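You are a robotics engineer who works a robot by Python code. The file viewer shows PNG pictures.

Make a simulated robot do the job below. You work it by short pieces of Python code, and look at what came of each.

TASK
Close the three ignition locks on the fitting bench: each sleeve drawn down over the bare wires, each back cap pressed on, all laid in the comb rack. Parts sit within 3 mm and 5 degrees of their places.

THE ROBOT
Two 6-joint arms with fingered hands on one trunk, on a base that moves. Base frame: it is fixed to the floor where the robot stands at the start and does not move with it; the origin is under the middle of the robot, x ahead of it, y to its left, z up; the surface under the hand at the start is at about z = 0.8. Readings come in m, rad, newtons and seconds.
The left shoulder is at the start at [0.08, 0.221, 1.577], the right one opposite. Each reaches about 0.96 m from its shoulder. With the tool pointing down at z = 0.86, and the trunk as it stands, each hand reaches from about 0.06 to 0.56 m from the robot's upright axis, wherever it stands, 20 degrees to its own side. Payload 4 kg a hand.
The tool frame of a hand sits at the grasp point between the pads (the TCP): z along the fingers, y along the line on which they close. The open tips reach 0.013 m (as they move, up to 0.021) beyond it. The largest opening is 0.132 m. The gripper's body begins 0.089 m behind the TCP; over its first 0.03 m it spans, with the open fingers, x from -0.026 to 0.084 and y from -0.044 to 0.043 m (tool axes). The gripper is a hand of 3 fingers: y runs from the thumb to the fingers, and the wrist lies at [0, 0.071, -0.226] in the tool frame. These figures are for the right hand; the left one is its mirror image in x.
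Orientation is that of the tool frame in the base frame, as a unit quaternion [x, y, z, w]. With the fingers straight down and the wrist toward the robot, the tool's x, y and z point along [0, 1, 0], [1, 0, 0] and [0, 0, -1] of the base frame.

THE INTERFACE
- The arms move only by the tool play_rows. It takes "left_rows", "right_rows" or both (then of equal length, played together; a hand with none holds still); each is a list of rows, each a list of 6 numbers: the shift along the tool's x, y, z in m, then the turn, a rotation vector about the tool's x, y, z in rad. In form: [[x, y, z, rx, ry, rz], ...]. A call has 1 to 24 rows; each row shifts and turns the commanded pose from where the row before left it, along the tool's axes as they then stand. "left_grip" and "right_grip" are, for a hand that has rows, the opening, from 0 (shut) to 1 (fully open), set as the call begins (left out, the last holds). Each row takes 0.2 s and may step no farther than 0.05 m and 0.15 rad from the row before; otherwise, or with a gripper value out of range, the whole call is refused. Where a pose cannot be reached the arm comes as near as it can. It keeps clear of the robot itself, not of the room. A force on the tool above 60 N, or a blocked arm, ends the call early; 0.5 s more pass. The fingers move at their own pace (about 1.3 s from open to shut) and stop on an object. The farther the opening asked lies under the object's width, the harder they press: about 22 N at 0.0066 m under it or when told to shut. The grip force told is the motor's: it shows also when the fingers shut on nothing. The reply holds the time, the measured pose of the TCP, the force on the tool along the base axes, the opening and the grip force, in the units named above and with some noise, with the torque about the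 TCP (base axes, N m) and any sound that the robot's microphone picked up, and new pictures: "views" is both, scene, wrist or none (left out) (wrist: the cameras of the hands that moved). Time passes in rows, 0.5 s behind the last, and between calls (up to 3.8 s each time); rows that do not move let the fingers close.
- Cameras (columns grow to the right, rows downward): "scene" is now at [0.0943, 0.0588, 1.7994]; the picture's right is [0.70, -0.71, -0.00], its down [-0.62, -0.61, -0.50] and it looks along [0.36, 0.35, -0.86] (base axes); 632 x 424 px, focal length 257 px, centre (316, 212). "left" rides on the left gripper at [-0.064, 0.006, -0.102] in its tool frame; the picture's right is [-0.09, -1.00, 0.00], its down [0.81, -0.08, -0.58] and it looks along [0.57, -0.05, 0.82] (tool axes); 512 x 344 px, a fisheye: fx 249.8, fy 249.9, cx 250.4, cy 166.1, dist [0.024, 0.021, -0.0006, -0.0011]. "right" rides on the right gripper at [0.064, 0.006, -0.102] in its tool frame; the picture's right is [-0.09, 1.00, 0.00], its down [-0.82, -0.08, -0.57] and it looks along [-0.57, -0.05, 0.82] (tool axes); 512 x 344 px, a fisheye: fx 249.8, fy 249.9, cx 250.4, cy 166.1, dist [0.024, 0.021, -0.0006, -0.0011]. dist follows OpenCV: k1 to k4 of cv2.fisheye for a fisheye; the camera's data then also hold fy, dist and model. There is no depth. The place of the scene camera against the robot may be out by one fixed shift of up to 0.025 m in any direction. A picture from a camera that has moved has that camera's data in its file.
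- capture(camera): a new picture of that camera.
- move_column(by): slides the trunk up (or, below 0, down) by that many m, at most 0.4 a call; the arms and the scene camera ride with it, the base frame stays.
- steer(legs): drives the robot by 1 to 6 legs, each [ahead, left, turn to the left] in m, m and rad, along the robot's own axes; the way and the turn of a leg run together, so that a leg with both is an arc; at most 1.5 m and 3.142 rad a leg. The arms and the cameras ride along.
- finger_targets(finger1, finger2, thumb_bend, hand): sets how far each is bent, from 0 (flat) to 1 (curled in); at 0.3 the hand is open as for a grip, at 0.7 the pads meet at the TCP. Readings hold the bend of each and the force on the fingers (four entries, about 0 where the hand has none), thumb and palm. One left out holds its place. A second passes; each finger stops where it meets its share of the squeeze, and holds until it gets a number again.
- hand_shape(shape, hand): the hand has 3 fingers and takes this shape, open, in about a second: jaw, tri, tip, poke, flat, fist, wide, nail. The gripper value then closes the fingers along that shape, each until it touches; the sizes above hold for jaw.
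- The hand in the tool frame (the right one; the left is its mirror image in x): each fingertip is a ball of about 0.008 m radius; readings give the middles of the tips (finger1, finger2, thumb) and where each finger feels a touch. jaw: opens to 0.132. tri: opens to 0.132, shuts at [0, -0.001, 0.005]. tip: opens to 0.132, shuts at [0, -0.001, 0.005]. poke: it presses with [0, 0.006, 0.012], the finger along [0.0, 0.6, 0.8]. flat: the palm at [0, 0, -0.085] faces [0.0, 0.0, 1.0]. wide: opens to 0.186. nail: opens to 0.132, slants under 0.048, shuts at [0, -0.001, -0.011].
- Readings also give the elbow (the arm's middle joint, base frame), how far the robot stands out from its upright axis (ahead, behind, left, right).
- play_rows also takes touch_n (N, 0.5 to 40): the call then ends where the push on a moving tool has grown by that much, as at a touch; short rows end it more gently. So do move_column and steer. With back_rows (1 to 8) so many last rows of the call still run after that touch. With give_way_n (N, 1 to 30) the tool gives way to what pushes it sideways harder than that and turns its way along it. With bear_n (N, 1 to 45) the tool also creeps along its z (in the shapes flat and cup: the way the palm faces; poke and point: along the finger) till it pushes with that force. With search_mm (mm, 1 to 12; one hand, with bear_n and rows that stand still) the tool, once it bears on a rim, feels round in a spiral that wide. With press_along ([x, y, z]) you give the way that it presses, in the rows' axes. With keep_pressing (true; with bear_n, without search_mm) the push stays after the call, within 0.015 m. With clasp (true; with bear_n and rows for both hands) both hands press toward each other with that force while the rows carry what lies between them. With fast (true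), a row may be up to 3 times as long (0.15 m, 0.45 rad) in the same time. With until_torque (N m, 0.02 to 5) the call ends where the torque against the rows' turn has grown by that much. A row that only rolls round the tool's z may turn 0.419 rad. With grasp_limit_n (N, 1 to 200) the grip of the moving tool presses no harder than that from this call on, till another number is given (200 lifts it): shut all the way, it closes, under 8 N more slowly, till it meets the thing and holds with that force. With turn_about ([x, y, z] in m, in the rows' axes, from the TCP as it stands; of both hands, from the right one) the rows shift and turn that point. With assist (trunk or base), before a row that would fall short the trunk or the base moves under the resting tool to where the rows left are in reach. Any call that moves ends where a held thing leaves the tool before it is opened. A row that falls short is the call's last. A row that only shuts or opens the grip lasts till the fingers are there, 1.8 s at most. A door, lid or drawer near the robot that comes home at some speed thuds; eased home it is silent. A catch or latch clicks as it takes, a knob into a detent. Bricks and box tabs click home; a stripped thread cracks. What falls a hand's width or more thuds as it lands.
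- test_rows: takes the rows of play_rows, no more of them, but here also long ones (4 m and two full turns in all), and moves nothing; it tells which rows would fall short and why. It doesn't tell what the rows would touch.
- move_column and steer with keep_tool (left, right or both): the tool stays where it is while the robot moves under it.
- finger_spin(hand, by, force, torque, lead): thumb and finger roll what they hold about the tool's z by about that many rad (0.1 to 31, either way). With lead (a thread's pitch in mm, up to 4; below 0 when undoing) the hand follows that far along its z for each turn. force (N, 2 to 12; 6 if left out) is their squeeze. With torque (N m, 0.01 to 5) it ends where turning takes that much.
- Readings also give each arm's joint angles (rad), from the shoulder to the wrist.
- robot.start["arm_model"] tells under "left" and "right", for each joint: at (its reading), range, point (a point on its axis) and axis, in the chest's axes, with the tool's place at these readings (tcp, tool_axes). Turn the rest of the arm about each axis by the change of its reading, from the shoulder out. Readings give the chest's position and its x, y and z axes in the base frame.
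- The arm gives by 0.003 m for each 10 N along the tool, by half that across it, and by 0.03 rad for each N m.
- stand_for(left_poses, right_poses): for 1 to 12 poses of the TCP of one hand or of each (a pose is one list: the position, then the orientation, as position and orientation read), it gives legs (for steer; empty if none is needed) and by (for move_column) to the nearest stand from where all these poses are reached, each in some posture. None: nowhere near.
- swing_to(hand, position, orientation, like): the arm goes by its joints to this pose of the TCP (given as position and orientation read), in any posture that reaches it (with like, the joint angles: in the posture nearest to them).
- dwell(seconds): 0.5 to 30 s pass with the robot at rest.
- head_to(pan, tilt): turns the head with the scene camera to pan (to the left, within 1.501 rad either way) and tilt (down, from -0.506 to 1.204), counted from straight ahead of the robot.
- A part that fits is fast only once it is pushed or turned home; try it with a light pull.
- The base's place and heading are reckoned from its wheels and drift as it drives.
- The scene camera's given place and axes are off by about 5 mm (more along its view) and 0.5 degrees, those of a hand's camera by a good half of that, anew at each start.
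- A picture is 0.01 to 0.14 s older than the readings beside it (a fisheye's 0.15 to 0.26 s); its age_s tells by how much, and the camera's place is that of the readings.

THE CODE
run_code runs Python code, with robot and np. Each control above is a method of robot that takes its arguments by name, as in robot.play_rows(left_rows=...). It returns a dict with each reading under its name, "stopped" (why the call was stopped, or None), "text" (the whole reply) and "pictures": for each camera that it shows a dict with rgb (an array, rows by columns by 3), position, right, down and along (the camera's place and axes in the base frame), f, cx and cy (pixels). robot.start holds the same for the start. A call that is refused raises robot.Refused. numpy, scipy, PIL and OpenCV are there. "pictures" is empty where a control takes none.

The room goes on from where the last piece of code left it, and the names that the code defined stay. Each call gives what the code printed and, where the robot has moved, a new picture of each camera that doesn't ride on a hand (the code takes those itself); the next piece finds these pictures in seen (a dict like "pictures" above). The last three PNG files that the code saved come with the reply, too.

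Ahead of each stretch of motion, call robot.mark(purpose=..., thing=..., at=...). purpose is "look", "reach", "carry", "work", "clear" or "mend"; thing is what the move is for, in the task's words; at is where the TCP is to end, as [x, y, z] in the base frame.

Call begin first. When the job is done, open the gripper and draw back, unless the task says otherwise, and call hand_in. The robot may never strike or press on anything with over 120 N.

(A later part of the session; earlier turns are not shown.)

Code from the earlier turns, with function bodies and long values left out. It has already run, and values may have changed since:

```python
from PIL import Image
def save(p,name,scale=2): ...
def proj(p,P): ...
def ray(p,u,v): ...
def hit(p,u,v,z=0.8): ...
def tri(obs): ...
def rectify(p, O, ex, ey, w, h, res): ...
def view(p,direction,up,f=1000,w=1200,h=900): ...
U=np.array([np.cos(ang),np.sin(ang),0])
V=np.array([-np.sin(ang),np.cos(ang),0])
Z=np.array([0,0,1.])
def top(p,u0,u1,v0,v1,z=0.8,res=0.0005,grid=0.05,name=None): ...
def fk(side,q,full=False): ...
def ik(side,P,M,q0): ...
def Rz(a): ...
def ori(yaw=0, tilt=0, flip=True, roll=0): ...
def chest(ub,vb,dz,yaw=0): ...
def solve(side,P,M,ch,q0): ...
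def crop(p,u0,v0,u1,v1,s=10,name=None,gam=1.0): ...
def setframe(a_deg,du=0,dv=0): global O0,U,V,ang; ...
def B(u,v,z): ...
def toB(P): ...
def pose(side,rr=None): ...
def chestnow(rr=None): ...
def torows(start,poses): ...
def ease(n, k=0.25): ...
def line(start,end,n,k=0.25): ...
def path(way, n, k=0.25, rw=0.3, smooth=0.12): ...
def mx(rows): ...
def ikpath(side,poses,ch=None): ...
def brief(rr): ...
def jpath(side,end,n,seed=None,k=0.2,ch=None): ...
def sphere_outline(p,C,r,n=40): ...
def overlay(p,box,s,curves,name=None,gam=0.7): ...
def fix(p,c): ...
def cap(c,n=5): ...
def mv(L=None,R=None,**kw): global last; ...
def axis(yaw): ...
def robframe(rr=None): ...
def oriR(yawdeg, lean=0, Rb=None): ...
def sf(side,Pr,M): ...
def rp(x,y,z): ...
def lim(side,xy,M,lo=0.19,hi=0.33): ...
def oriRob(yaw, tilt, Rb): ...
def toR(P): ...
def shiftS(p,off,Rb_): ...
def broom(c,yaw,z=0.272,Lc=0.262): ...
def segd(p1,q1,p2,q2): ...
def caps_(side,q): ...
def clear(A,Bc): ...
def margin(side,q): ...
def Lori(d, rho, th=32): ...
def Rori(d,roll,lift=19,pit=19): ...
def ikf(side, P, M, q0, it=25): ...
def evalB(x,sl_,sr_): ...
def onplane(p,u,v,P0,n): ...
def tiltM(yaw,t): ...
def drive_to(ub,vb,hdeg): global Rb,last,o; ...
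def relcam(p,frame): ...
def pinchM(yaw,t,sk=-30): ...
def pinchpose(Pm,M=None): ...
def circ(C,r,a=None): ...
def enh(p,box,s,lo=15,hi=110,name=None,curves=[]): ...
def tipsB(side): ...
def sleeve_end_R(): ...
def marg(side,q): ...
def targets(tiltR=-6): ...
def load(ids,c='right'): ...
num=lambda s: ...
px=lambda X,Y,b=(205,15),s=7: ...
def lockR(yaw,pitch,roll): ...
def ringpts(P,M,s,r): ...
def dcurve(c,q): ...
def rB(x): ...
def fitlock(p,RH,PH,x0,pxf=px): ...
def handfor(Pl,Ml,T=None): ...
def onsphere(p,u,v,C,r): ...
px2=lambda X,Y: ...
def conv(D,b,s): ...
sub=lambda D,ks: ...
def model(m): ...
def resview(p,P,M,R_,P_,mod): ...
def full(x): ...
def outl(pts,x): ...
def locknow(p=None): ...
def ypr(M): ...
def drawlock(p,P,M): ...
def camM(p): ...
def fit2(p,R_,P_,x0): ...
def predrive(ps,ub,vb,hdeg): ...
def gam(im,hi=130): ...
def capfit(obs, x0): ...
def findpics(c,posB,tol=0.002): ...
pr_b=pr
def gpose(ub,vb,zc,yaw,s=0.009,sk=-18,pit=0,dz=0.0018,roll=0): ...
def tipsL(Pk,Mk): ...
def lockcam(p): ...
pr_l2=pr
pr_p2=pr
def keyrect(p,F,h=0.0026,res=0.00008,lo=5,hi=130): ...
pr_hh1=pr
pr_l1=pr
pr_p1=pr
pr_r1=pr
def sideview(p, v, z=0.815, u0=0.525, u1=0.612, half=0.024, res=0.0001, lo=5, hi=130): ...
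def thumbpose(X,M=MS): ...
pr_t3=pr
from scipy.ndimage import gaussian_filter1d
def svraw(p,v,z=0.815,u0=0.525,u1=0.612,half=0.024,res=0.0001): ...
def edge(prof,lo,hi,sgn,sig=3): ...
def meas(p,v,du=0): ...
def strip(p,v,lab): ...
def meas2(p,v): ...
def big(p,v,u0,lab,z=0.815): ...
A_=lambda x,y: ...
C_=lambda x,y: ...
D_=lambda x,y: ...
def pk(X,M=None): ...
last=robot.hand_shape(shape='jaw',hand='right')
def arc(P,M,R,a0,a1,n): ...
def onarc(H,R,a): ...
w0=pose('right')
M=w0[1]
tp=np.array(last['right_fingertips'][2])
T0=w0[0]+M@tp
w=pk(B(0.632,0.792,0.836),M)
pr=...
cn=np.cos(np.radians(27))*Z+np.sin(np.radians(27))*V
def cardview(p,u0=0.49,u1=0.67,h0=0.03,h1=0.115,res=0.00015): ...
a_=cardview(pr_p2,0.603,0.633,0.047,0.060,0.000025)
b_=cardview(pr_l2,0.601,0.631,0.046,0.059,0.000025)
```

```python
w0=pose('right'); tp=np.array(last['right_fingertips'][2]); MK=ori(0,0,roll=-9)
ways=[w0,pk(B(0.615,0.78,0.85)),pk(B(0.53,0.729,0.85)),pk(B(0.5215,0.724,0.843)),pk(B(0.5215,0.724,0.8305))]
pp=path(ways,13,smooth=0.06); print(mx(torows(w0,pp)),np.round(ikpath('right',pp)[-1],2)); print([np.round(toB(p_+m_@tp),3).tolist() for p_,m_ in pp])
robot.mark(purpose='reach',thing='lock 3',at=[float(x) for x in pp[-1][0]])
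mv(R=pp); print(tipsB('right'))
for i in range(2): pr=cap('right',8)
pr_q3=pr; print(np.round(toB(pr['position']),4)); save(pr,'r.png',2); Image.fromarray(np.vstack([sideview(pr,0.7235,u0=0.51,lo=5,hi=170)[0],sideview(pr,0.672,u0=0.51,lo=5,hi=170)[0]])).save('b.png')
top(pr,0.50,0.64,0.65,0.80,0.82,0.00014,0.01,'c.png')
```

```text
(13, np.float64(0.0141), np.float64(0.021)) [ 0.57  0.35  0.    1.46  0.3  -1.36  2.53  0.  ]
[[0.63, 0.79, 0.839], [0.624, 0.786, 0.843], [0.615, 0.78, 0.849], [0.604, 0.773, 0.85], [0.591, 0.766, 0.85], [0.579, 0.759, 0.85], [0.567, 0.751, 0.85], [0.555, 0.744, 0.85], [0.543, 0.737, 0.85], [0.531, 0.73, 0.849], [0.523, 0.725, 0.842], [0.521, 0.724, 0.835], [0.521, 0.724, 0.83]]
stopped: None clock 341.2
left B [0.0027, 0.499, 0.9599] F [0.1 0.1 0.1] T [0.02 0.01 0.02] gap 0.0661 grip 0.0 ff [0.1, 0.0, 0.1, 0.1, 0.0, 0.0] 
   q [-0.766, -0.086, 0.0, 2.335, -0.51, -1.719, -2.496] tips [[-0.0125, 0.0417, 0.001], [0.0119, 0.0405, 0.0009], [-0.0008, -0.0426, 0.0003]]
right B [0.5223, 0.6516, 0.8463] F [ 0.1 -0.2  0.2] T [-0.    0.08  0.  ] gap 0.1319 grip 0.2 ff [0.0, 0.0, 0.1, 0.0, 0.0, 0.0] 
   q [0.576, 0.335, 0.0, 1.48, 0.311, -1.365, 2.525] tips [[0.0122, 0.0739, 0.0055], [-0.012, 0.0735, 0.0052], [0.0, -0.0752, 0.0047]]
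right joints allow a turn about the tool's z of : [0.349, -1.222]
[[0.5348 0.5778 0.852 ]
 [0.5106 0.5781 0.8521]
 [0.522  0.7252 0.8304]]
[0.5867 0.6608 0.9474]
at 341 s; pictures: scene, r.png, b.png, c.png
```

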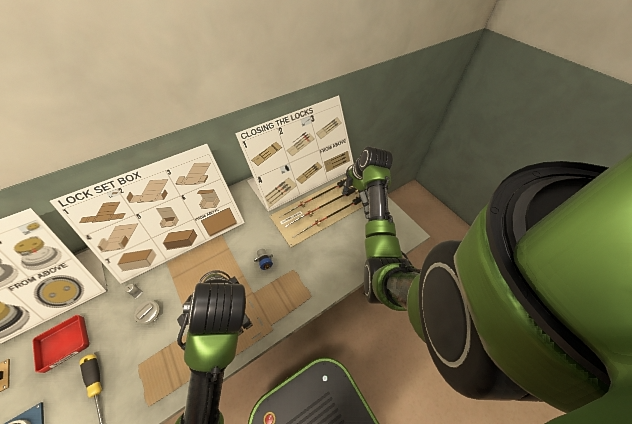

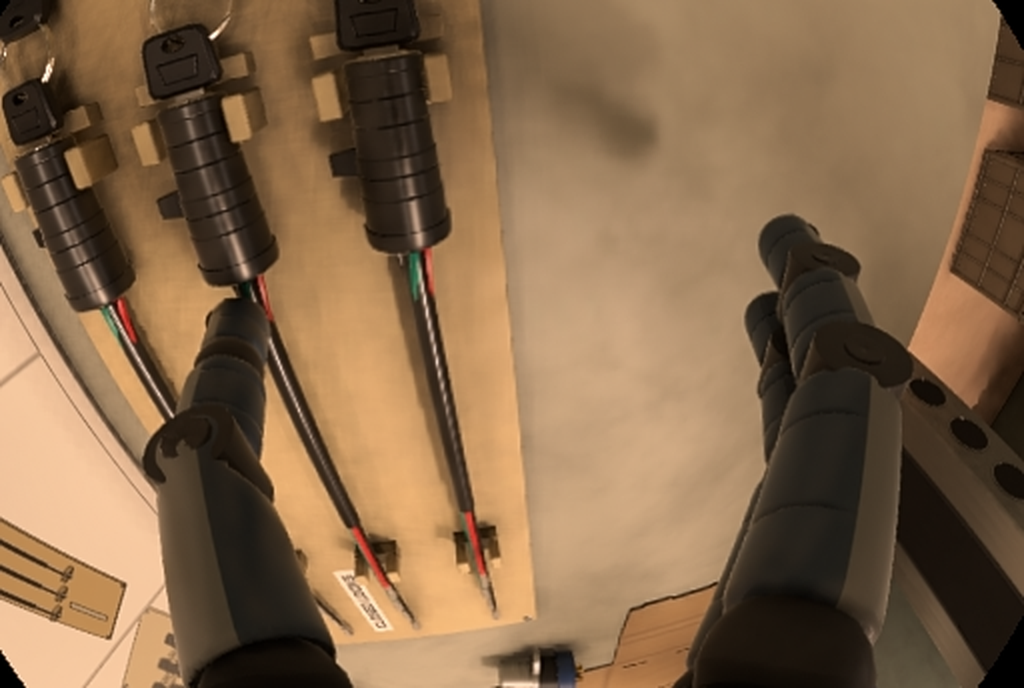

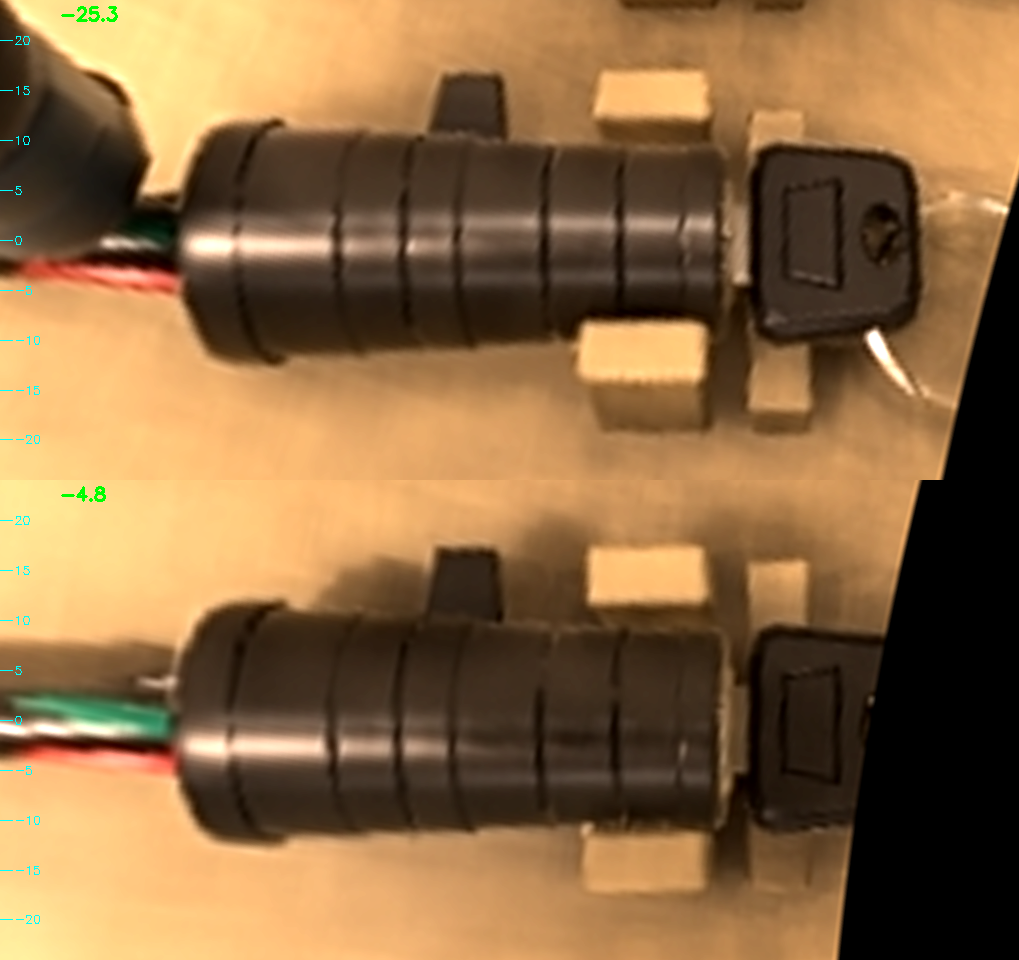

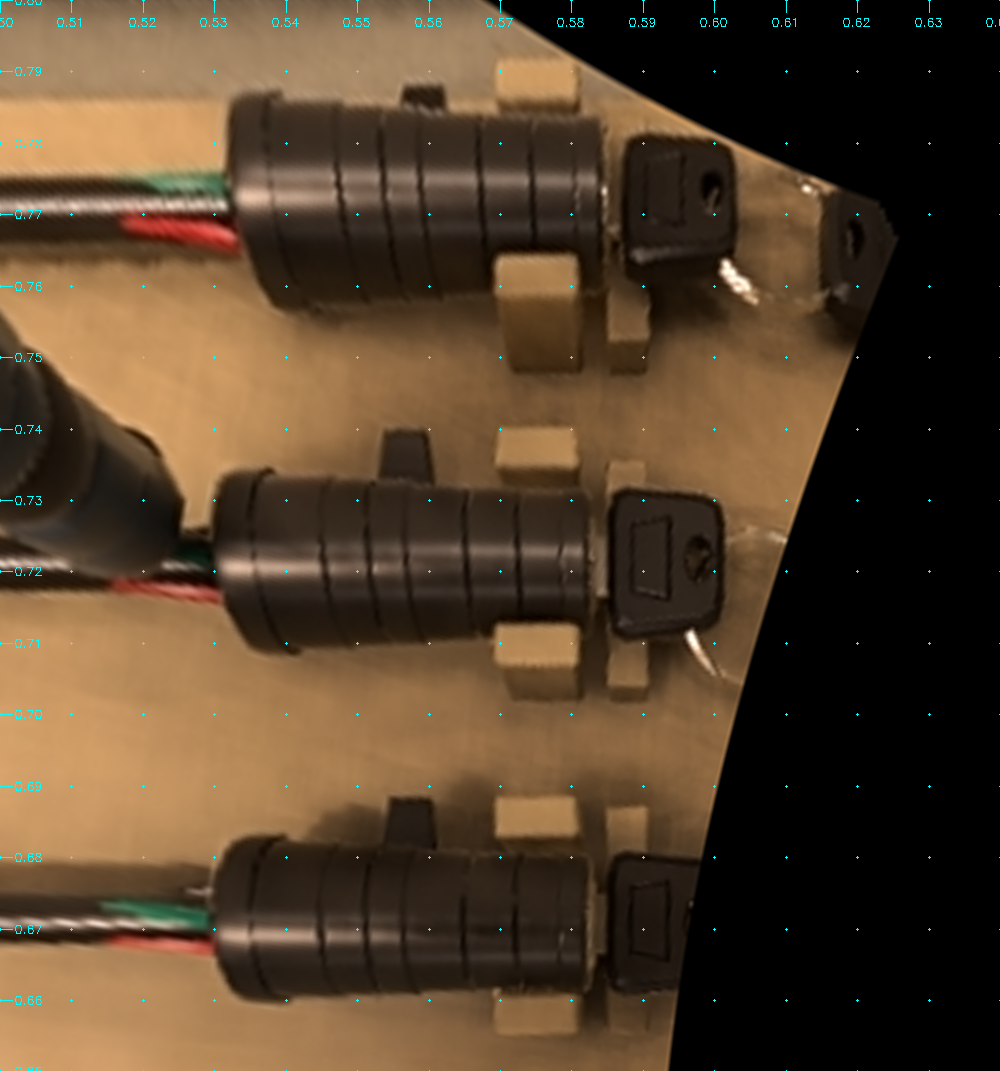

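```python
P,M=pose('right')
d=[(1.5,-0.3,-0.6),(3.0,-0.5,-1.0),(3.7,0.2,-1.0),(4.4,1.0,-1.0),(5.0,1.7,-1.0)]
pp=[(P+1e-3*(a*U+b_*V+c*Z),M) for a,b_,c in d]
robot.mark(purpose='work',thing='lock 3',at=[float(x) for x in pp[-1][0]])
mv(R=pp,touch_n=4); print(tipsB('right'))
for i in range(2): pr=cap('right',8)
pr_q3b=pr; Image.fromarray(np.vstack([sideview(pr_q3,0.7235,u0=0.51,lo=5,hi=170)[0],sideview(pr,0.7235,u0=0.51,lo=5,hi=170)[0]])).save('b.png')
```

```text
stopped: None clock 342.6
left B [0.0025, 0.4989, 0.96] F [ 0.1 -0.2  0.2] T [ 0.01 -0.   -0.01] gap 0.0661 grip 0.0 ff [0.0, 0.0, 0.0, 0.0, 0.0, 0.1] 
   q [-0.768, -0.086, 0.0, 2.335, -0.51, -1.719, -2.496] tips [[-0.0125, 0.0417, 0.001], [0.0119, 0.0405, 0.0009], [-0.0008, -0.0426, 0.0003]]
right B [0.5277, 0.6539, 0.8452] F [0.  1.1 1.1] T [-0.04  0.02  0.01] gap 0.1319 grip 0.1 ff [0.0, 0.0, 0.0, 0.0, 0.4, 0.0] 
   q [0.583, 0.346, 0.0, 1.463, 0.316, -1.358, 2.517] tips [[0.0122, 0.0739, 0.0055], [-0.012, 0.0735, 0.0052], [0.0, -0.0752, 0.0047]]
right_touch : [None, None, [0.006, -0.0746, 0.0072]]
right joints allow a turn about the tool's z of : [0.349, -1.396]
[[0.5403 0.5801 0.851 ]
 [0.5161 0.5804 0.8512]
 [0.5272 0.7275 0.8291]]
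at 343 s; pictures: scene, b.png
```

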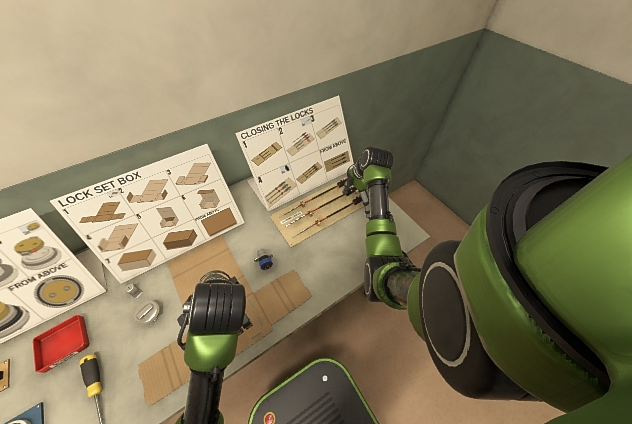

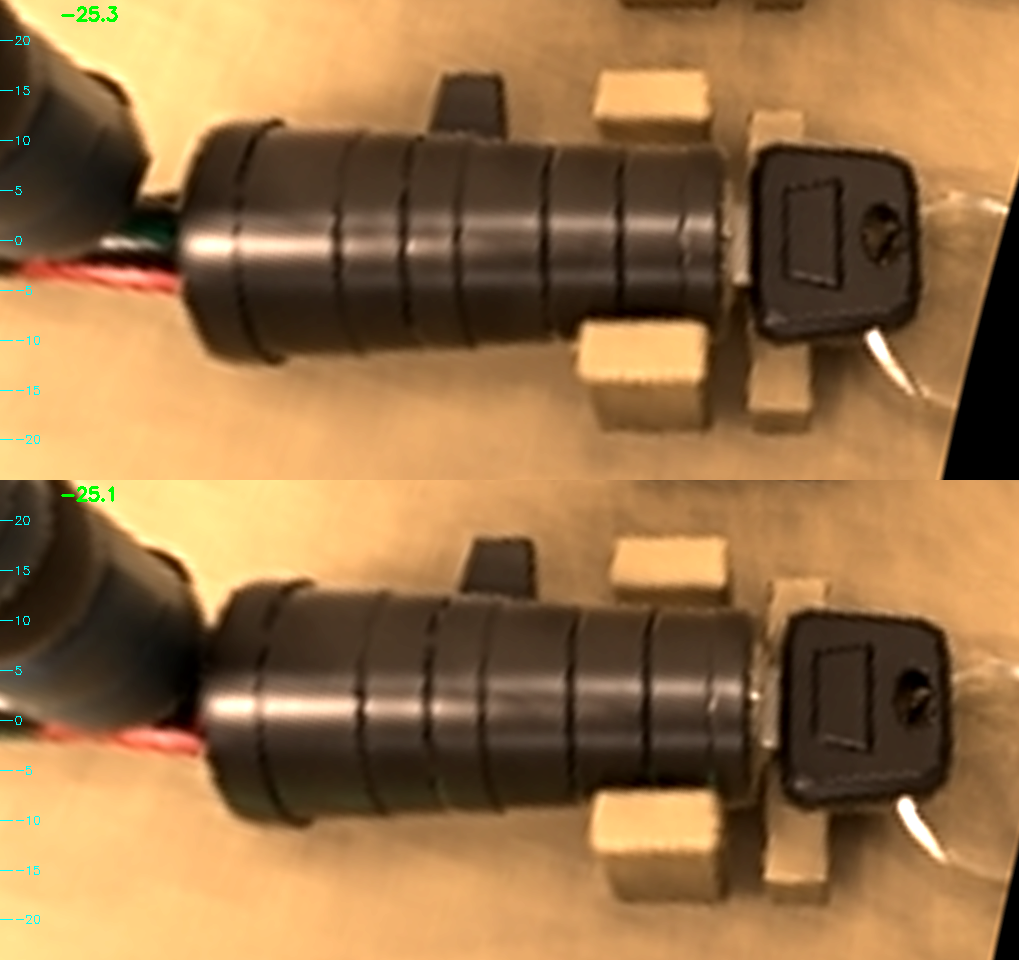

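```python
P,M=pose('right')
d=[(0.2,0.6,0),(0.45,1.2,0),(0.7,1.8,0)]
pp=[(P+1e-3*(a*U+b_*V+c*Z),M) for a,b_,c in d]
mv(R=pp,touch_n=4); print(tipsB('right'))
for i in range(2): pr=cap('right',8)
pr_q3c=pr; Image.fromarray(np.vstack([sideview(pr_q3,0.7235,u0=0.51,lo=5,hi=170)[0],sideview(pr,0.7245,u0=0.51,lo=5,hi=170)[0]])).save('b.png')
for p_,v_ in [(pr_q3,0.7235),(pr_q3b,0.7245),(pr,0.7245)]: print({k:float(x) for k,x in meas(p_,v_).items()})
```

```text
stopped: None clock 343.6
left B [0.0025, 0.4989, 0.96] F [-0.1 -0.3 -0.2] T [ 0.01  0.03 -0.04] gap 0.0661 grip 0.0 ff [0.0, 0.0, 0.0, 0.0, 0.1, 0.1] 
   q [-0.768, -0.086, 0.0, 2.335, -0.51, -1.719, -2.496] tips [[-0.0125, 0.0417, 0.001], [0.0119, 0.0405, 0.0009], [-0.0008, -0.0426, 0.0003]]
right B [0.5279, 0.6542, 0.8459] F [ 0.3 -0.3 -0.5] T [0.04 0.02 0.03] gap 0.1318 grip 0.1 ff [0.0, 0.0, 0.0, 0.1, 0.8, 0.0] 
   q [0.581, 0.351, 0.0, 1.452, 0.316, -1.353, 2.517] tips [[0.0122, 0.0739, 0.0055], [-0.012, 0.0735, 0.0052], [0.0, -0.0752, 0.0047]]
right_touch : [None, None, [0.006, -0.0749, 0.0076]]
right joints allow a turn about the tool's z of : [0.349, -1.396]
[[0.5404 0.5804 0.8516]
 [0.5162 0.5807 0.8518]
 [0.5276 0.7278 0.83  ]]
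{'th': -25.3, 'barrel': -1.75, 'bw': 19.7, 'lugout': 16.97, 'lugu': -3.5, 'ringu': -14.67}
{'th': -25.5, 'barrel': -1.22, 'bw': 20.16, 'lugout': 16.85, 'lugu': -2.9, 'ringu': -13.92}
{'th': -24.2, 'barrel': 3.96, 'bw': 13.34, 'lugout': 13.1, 'lugu': -2.67, 'ringu': -12.74}
at 344 s; pictures: scene, b.png
```

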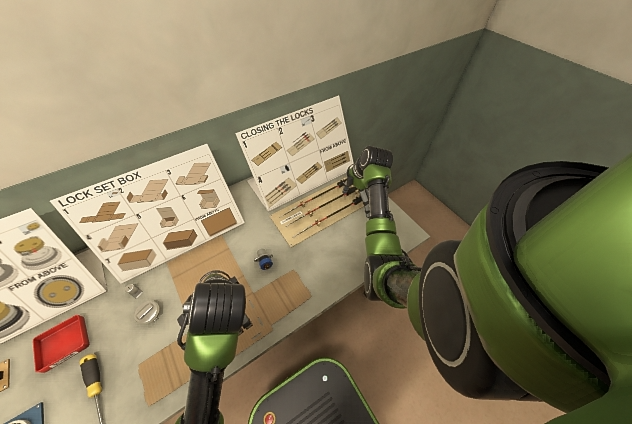

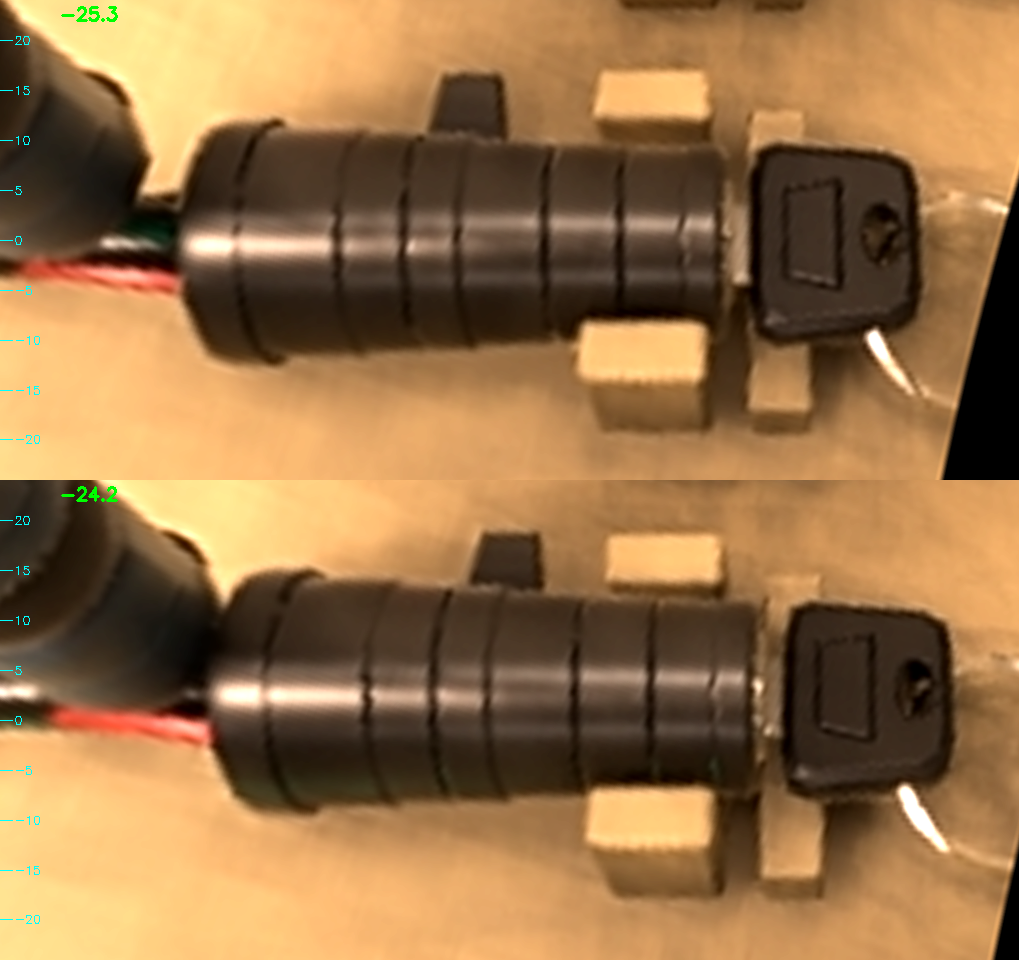

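```python
w0=pose('right'); M=w0[1]; tp=np.array(last['right_fingertips'][2]); T0=w0[0]+M@tp
ways=[w0,pk(T0-0.003*U+0.001*Z,M),pk(B(0.5215,0.715,0.838),M),pk(B(0.5215,0.685,0.838),M),pk(B(0.5220,0.6735,0.8302),M)]
pp=path(ways,10,smooth=0.03); print([np.round(toB(p_+m_@tp),4).tolist() for p_,m_ in pp])
robot.mark(purpose='reach',thing='lock 1',at=[float(x) for x in pp[-1][0]])
mv(R=pp); print(tipsB('right'))
for i in range(3): pr=cap('right',8)
pr_q1=pr; print(np.round(toB(pr['position']),4)); save(pr,'r.png',2)
Image.fromarray(np.vstack([sideview(pr,0.7245,u0=0.51,lo=5,hi=170)[0],sideview(pr,0.672,u0=0.51,lo=5,hi=170)[0]])).save('b.png')
Image.fromarray(np.vstack([sideview(pr_r1,0.7235,u0=0.51,lo=5,hi=170)[0],sideview(pr_q3,0.7755,u0=0.51,lo=5,hi=170)[0]])).save('c.png')
```

```text
[[0.5253, 0.7276, 0.8308], [0.5235, 0.7234, 0.8334], [0.522, 0.7169, 0.8369], [0.5215, 0.7097, 0.838], [0.5215, 0.7021, 0.838], [0.5215, 0.6945, 0.838], [0.5215, 0.687, 0.838], [0.5217, 0.6804, 0.8349], [0.5219, 0.6757, 0.8317], [0.522, 0.6735, 0.8302]]
stopped: None clock 346.0
left B [0.0025, 0.4989, 0.96] F [0.4 0.2 0.1] T [-0.    0.04  0.03] gap 0.0661 grip 0.1 ff [0.0, 0.0, 0.0, 0.1, 0.1, 0.0] 
   q [-0.766, -0.086, 0.0, 2.335, -0.51, -1.719, -2.496] tips [[-0.0125, 0.0417, 0.001], [0.0119, 0.0405, 0.0009], [-0.0008, -0.0426, 0.0003]]
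right B [0.5217, 0.6001, 0.8465] F [ 0.2 -0.4 -0.2] T [-0.02  0.01  0.02] gap 0.1316 grip 0.1 ff [0.0, 0.0, 0.0, 0.0, 0.0, 0.0] 
   q [0.641, 0.225, 0.0, 1.634, 0.337, -1.424, 2.48] tips [[0.0122, 0.0739, 0.0055], [-0.012, 0.0735, 0.0052], [0.0001, -0.0755, 0.0035]]
right joints allow a turn about the tool's z of : [0.349, -1.047]
[[0.5342 0.5263 0.8523]
 [0.51   0.5266 0.8524]
 [0.5215 0.6742 0.8316]]
[0.5864 0.611  0.946 ]
at 346 s; pictures: scene, r.png, b.png, c.png
```

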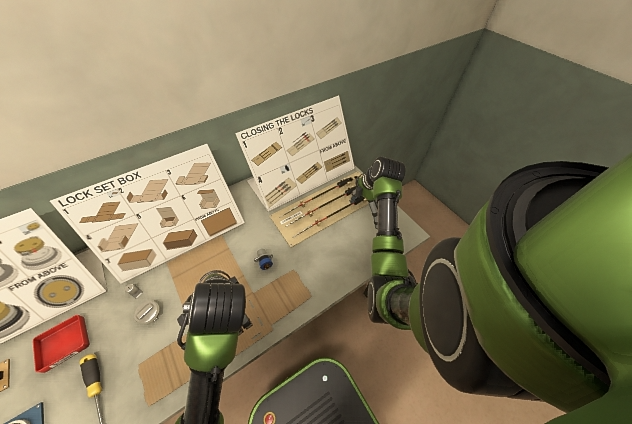

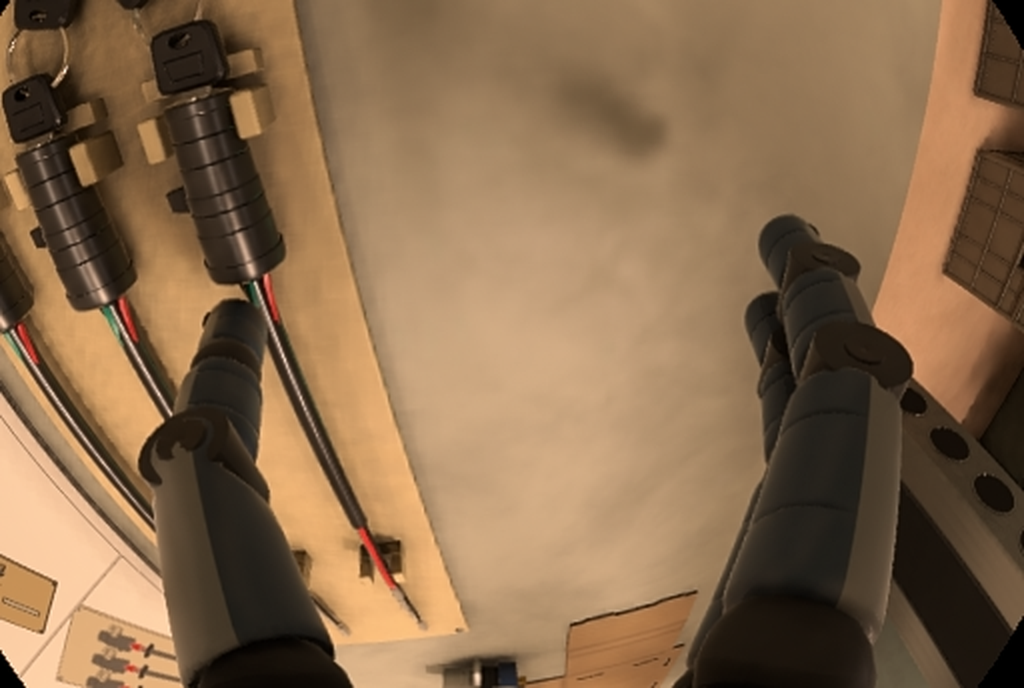

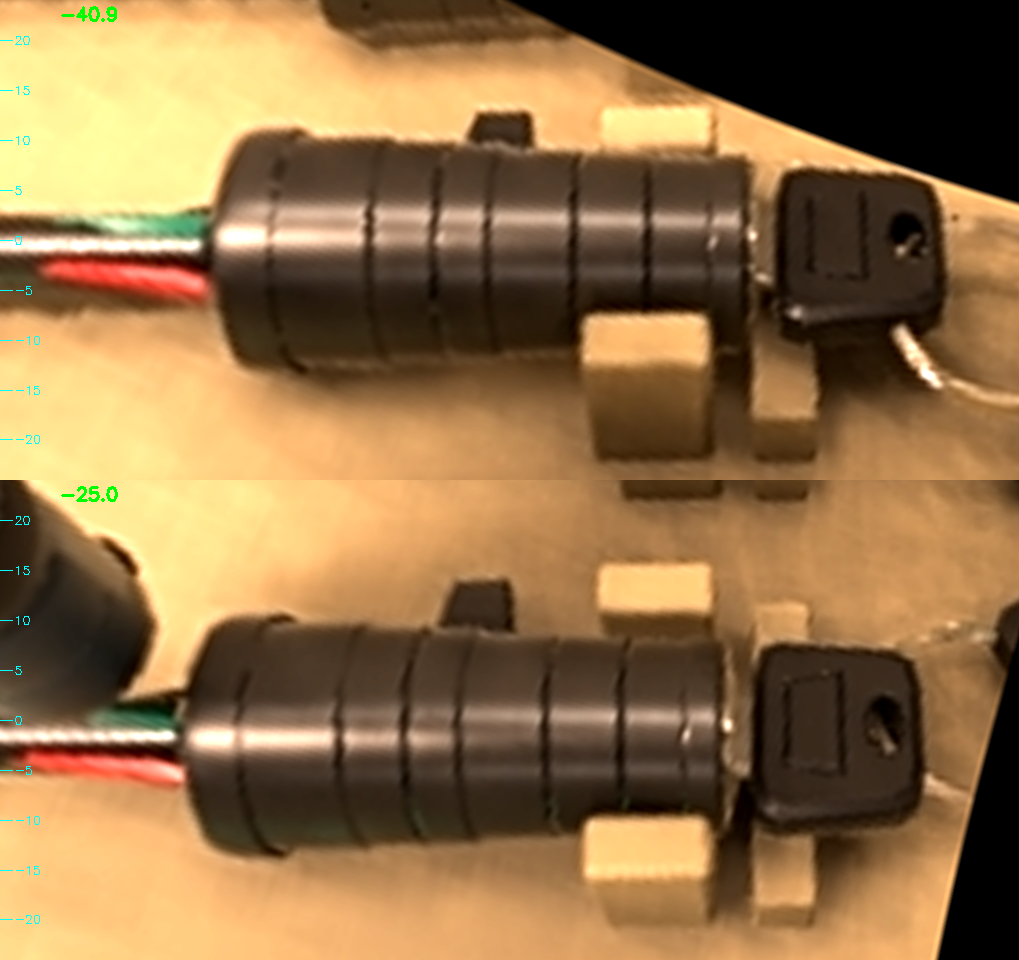

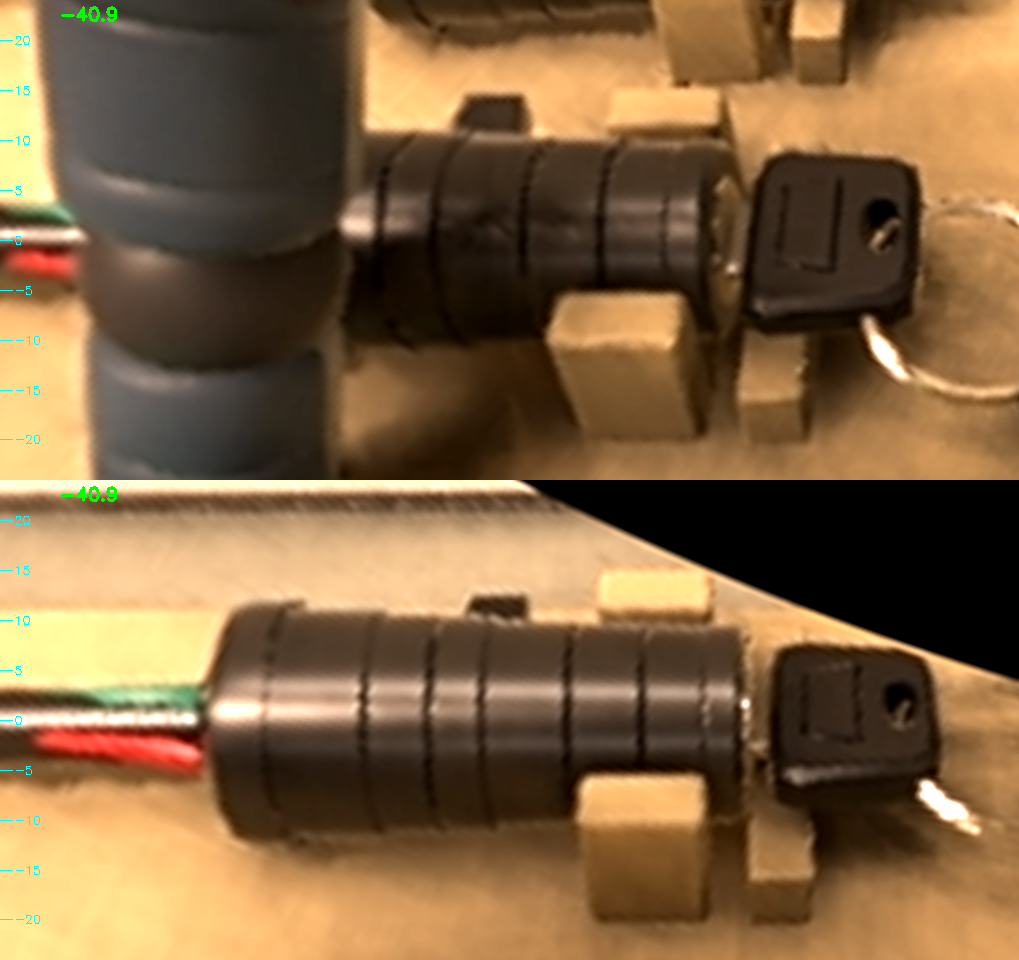

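```python
def rollmeas(p,v,show=None):
    im,th=svraw(p,v,u0=0.51,u1=0.612)
    d=np.hypot(toB(p['position'])[1]-v,p['position'][2]-0.815)*1e3
    im=np.clip(im,0,150)
    # lug column: darkest place just beyond the barrel's far edge
    bfa=edge(im[:,540:570].mean(1),105,175,-1); row=im[int(bfa)-22:int(bfa)-12,400:590].mean(0); x=400+np.argmin(gaussian_filter1d(row,15))
    b0=edge(im[:,x-75:x-50].mean(1),100,175,-1); b1=edge(im[:,x+50:x+70].mean(1),100,175,-1); bf=(b0+b1)/2
    lo_=edge(im[:,x-12:x+12].mean(1),45,int(bf)-10,-1)
    e=(bf-lo_)*0.1+10.8
    ph=np.linspace(10,65,551); a=np.radians(ph); em=(17.62*np.cos(a)+2.3*np.sin(a))*d/(d+17.62*np.sin(a)-2.3*np.cos(a))
    r=-th-np.interp(-e,-em,ph)
    return dict(th=round(float(th),1),d=round(float(d)),prot=round(float(e-10.8),2),roll=round(float(r),1))
for nm,p_,v_ in [('L3 before r1',pr_r1,0.7235),('L3 before p1',pr_p1,0.7235),('L3 before b',pr_b,0.725),('L3 before l1',pr_l1,0.7258),('L3 before hh1',pr_hh1,0.7275),('L3 before q3',pr_q3,0.7235),('L3 pushed',pr_q3b,0.7245),('L3 pushed2',pr_q3c,0.7245),('L3 now',pr_q1,0.7245),('L2 first hh1',pr_hh1,0.7795),('L2 first t3',pr_t3,0.777),('L2 now q3',pr_q3,0.7755),('L2 now q3b',pr_q3b,0.7765),('L2 now q3c',pr_q3c,0.7765),('L1 q1',pr_q1,0.672),('L1 r1',pr_r1,0.6715)]:
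    try: print(nm,rollmeas(p_,v_))
    except Exception as ex: print(nm,ex)
```

```text
L3 before r1 {'th': -40.9, 'd': 132, 'prot': 4.0, 'roll': 5.8}
L3 before p1 {'th': -40.8, 'd': 132, 'prot': 4.04, 'roll': 5.9}
L3 before b {'th': -47.3, 'd': 199, 'prot': 3.3, 'roll': 6.2}
L3 before l1 {'th': -36.3, 'd': 142, 'prot': 4.9, 'roll': 6.6}
L3 before hh1 {'th': -27.8, 'd': 194, 'prot': 6.24, 'roll': 8.1}
L3 before q3 {'th': -25.3, 'd': 146, 'prot': 6.66, 'roll': 12.0}
L3 pushed {'th': -25.5, 'd': 146, 'prot': 6.32, 'roll': 7.9}
L3 pushed2 {'th': -24.2, 'd': 143, 'prot': 6.02, 'roll': 3.6}
L3 now {'th': -40.9, 'd': 173, 'prot': 3.47, 'roll': 1.4}
L2 first hh1 {'th': -39.7, 'd': 223, 'prot': 2.72, 'roll': -4.9}
L2 first t3 {'th': -30.0, 'd': 157, 'prot': 4.24, 'roll': -4.6}
L2 now q3 {'th': -40.9, 'd': 175, 'prot': 2.4, 'roll': -4.4}
L2 now q3b {'th': -41.1, 'd': 174, 'prot': 2.25, 'roll': -5.0}
L2 now q3c {'th': -40.3, 'd': 171, 'prot': 2.31, 'roll': -5.4}
L1 q1 {'th': -25.0, 'd': 145, 'prot': 5.29, 'roll': -2.0}
L1 r1 {'th': -19.0, 'd': 105, 'prot': 5.57, 'roll': -4.0}
at 346 s; pictures: none, as the robot has not moved
```

```python
P,M=pose('right')
d=[(1.8,-1.0,-1.0),(3.5,-1.8,-1.7),(4.3,-2.3,-1.7),(5.0,-2.9,-1.7),(5.6,-3.4,-1.7)]
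pp=[(P+1e-3*(a*U+b_*V+c*Z),M) for a,b_,c in d]
robot.mark(purpose='work',thing='lock 1',at=[float(x) for x in pp[-1][0]])
mv(R=pp,touch_n=4); print(tipsB('right'))
for i in range(2): pr=cap('right',8)
pr_q1b=pr; Image.fromarray(np.vstack([sideview(pr_q1,0.672,u0=0.51,lo=5,hi=170)[0],sideview(pr,0.672,u0=0.51,lo=5,hi=170)[0]])).save('b.png')
print(rollmeas(pr,0.672),rollmeas(pr,0.7245))
```

```text
stopped: None clock 347.4
left B [0.0024, 0.4989, 0.96] F [-0.6 -0.  -0.9] T [-0.04 -0.03 -0.02] gap 0.0661 grip 0.0 ff [0.0, 0.0, 0.0, 0.0, 0.0, 0.0] 
   q [-0.766, -0.086, 0.0, 2.335, -0.51, -1.719, -2.496] tips [[-0.0125, 0.0417, 0.001], [0.0119, 0.0405, 0.0009], [-0.0008, -0.0426, 0.0003]]
right B [0.5271, 0.5965, 0.8445] F [-1.4  0.6  1.4] T [0.07 0.04 0.09] gap 0.1316 grip 0.0 ff [0.0, 0.0, 0.1, 0.0, 1.7, 0.0] 
   q [0.654, 0.227, 0.0, 1.625, 0.344, -1.424, 2.463] tips [[0.0122, 0.0739, 0.0055], [-0.012, 0.0735, 0.0052], [0.0001, -0.0755, 0.0035]]
right_touch : [None, None, [0.0056, -0.0754, 0.0057]]
right joints allow a turn about the tool's z of : [0.524, -1.047]
[[0.5399 0.5228 0.8502]
 [0.5157 0.523  0.8504]
 [0.5265 0.6706 0.8297]]
{'th': -26.9, 'd': 146, 'prot': 5.36, 'roll': 0.5} {'th': -42.4, 'd': 176, 'prot': 3.44, 'roll': 2.5}
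at 347 s; pictures: scene, b.png
```

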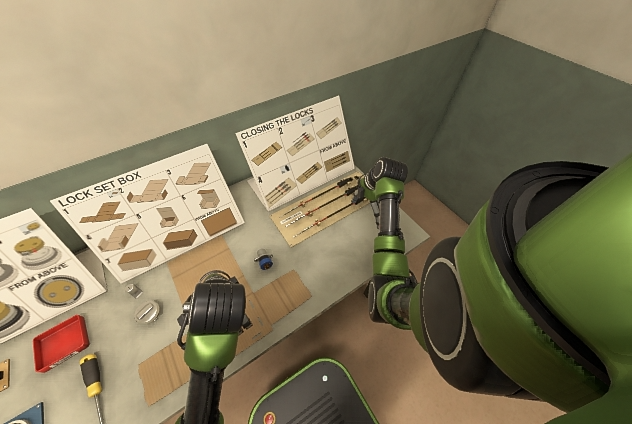

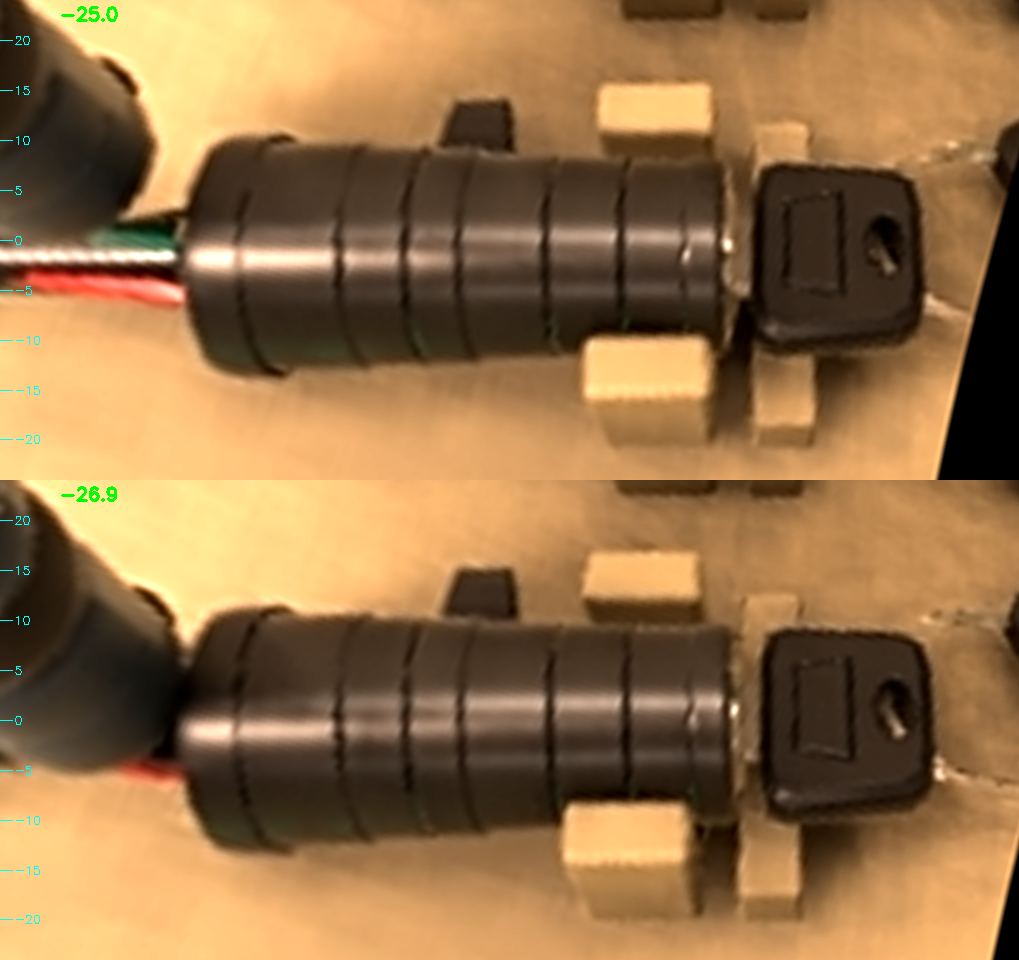

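```python
w0=pose('right'); M=w0[1]; tp=np.array(last['right_fingertips'][2]); T0=w0[0]+M@tp
ways=[w0,pk(T0-0.004*U+0.001*Z,M),pk(B(0.5205,0.684,0.838),M),pk(B(0.5215,0.765,0.838),M),pk(B(0.5245,0.7785,0.8302),M)]
pp=path(ways,12,smooth=0.02); print([np.round(toB(p_+m_@tp),4).tolist() for p_,m_ in pp])
robot.mark(purpose='reach',thing='lock 2',at=[float(x) for x in pp[-1][0]])
mv(R=pp); print(tipsB('right'))
for i in range(3): pr=cap('right',8)
pr_q2=pr; print(np.round(toB(pr['position']),4)); top(pr,0.50,0.64,0.65,0.80,0.82,0.00014,0.01,'c.png')
Image.fromarray(np.vstack([sideview(pr_q3,0.7235,u0=0.51,lo=5,hi=170)[0],sideview(pr,0.776,u0=0.51,lo=5,hi=170)[0]])).save('b.png'); print(rollmeas(pr,0.776))
```

```text
[[0.5233, 0.6711, 0.8307], [0.5216, 0.6769, 0.8341], [0.5205, 0.6874, 0.838], [0.5207, 0.6992, 0.838], [0.5208, 0.7109, 0.838], [0.521, 0.7227, 0.838], [0.5211, 0.7345, 0.838], [0.5213, 0.7462, 0.838], [0.5214, 0.758, 0.838], [0.5224, 0.7688, 0.8358], [0.5238, 0.7753, 0.832], [0.5245, 0.7785, 0.8302]]
stopped: None clock 350.4
left B [0.0025, 0.4987, 0.96] F [ 0.5  0.7 -0.4] T [-0.03 -0.01  0.03] gap 0.0661 grip 0.0 ff [0.0, 0.0, 0.0, 0.0, 0.1, 0.1] 
   q [-0.768, -0.087, 0.0, 2.337, -0.51, -1.719, -2.496] tips [[-0.0125, 0.0417, 0.001], [0.0119, 0.0405, 0.0009], [-0.0008, -0.0426, 0.0003]]
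right B [0.5264, 0.7049, 0.8442] F [-0.7 -0.4  0.5] T [ 0.04 -0.    0.01] gap 0.1316 grip 0.1 ff [0.0, 0.0, 0.0, 0.0, 0.8, 0.0] 
   q [0.525, 0.469, 0.0, 1.269, 0.295, -1.278, 2.553] tips [[0.0122, 0.0739, 0.0055], [-0.012, 0.0735, 0.0052], [0.0004, -0.0754, 0.0036]]
right_touch : [None, None, [-0.0014, -0.075, 0.0119]]
right joints allow a turn about the tool's z of : [0.349, -1.571]
[[0.539  0.6311 0.8502]
 [0.5148 0.6314 0.8504]
 [0.5265 0.7788 0.829 ]]
[0.5914 0.715  0.9446]
{'th': -25.2, 'd': 143, 'prot': 5.09, 'roll': -3.2}
at 350 s; pictures: scene, c.png, b.png
```

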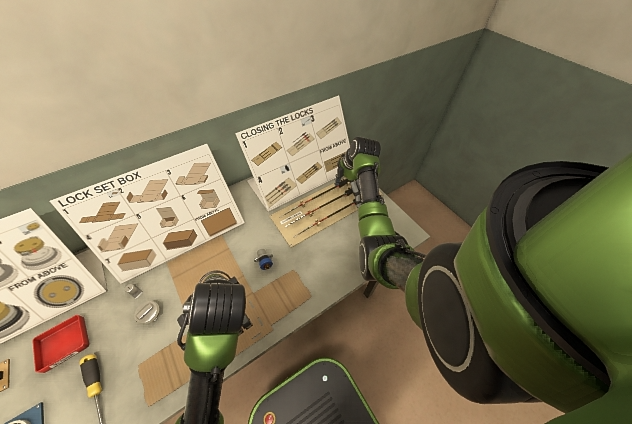

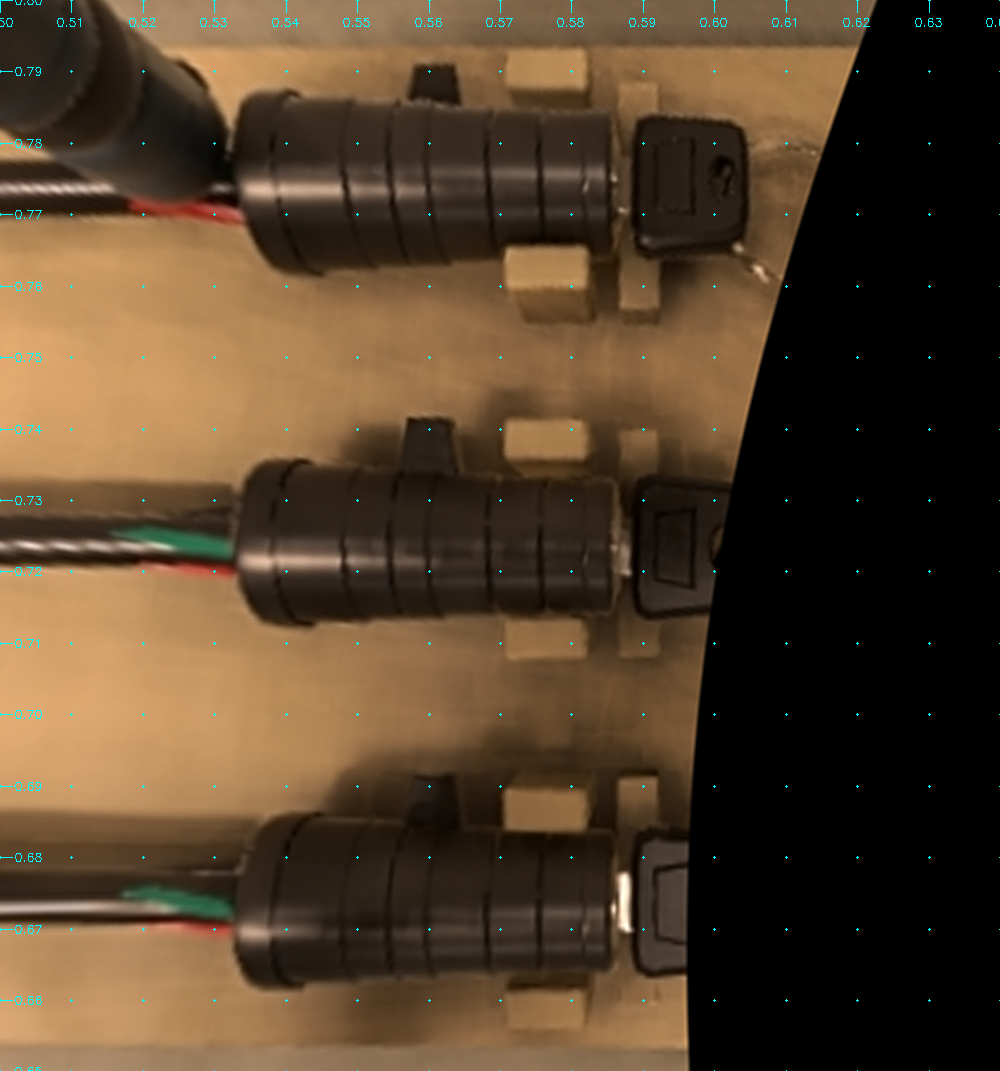

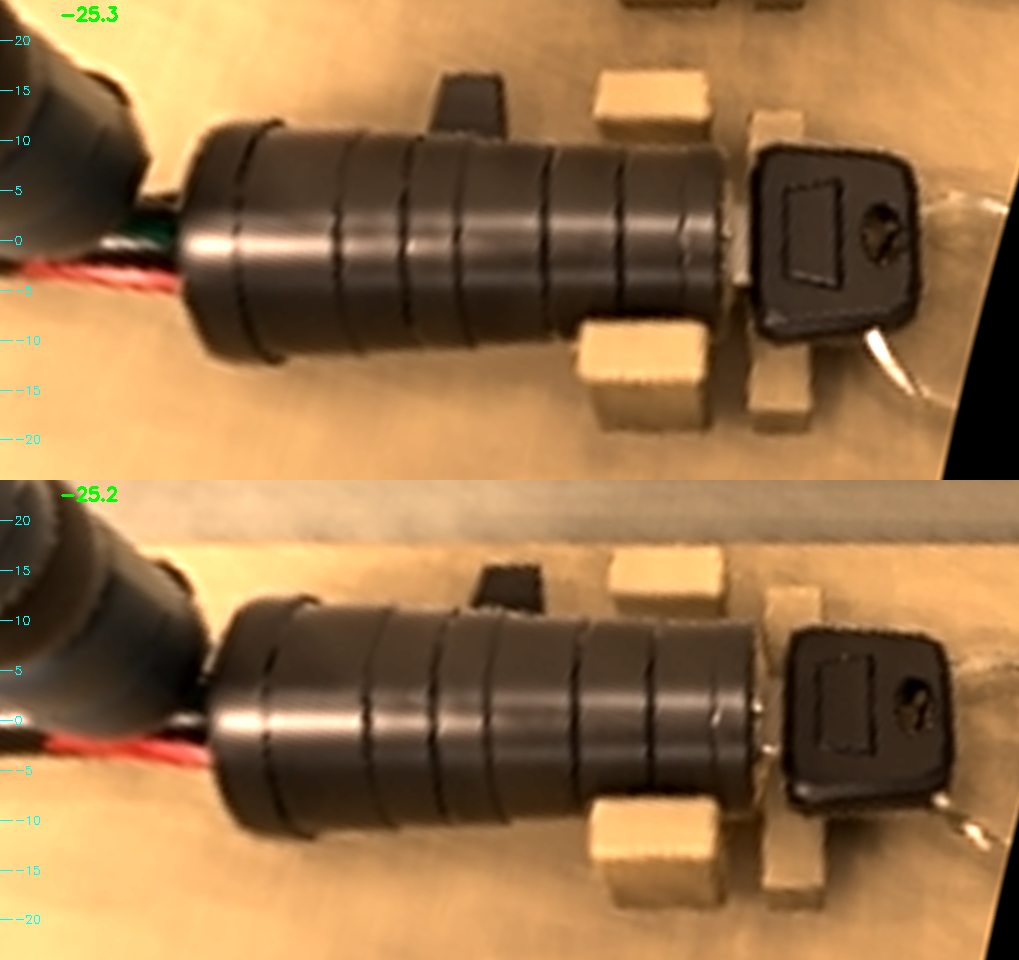

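```python
P,M=pose('right')
d=[(0.5,0.6,0.9),(1.2,0.9,0.9),(1.6,0.3,0.9),(1.9,-0.5,0.9),(2.2,-1.2,0.9)]
pp=[(P+1e-3*(a*U+b_*V+c*Z),M) for a,b_,c in d]
robot.mark(purpose='work',thing='lock 2',at=[float(x) for x in pp[-1][0]])
mv(R=pp,touch_n=4); print(tipsB('right'))
for i in range(2): pr=cap('right',8)
pr_q2b=pr; Image.fromarray(np.vstack([sideview(pr_q2,0.776,u0=0.51,lo=5,hi=170)[0],sideview(pr,0.776,u0=0.51,lo=5,hi=170)[0]])).save('b.png')
print(rollmeas(pr,0.776))
```

```text
stopped: None clock 352.1
left B [0.0024, 0.4989, 0.96] F [0.7 0.4 0.1] T [0.02 0.01 0.02] gap 0.0661 grip 0.1 ff [0.0, 0.1, 0.1, 0.1, 0.1, 0.0] 
   q [-0.768, -0.087, 0.0, 2.337, -0.511, -1.719, -2.496] tips [[-0.0125, 0.0417, 0.001], [0.0119, 0.0405, 0.0009], [-0.0008, -0.0426, 0.0003]]
right B [0.5284, 0.7027, 0.8447] F [-0.9  0.   0.2] T [0.02 0.03 0.06] gap 0.1319 grip 0.0 ff [0.0, 0.0, 0.1, 0.1, 1.2, 0.2] 
   q [0.531, 0.471, 0.0, 1.269, 0.297, -1.281, 2.546] tips [[0.0122, 0.0739, 0.0055], [-0.012, 0.0735, 0.0052], [0.0004, -0.0754, 0.0036]]
right_touch : [None, None, [0.0074, -0.0741, 0.0049]]
right joints allow a turn about the tool's z of : [0.349, -1.571]
[[0.5411 0.629  0.8507]
 [0.5169 0.6293 0.8509]
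 [0.5284 0.7767 0.8295]]
{'th': -25.2, 'd': 145, 'prot': 5.51, 'roll': -0.0}
at 352 s; pictures: scene, b.png
```

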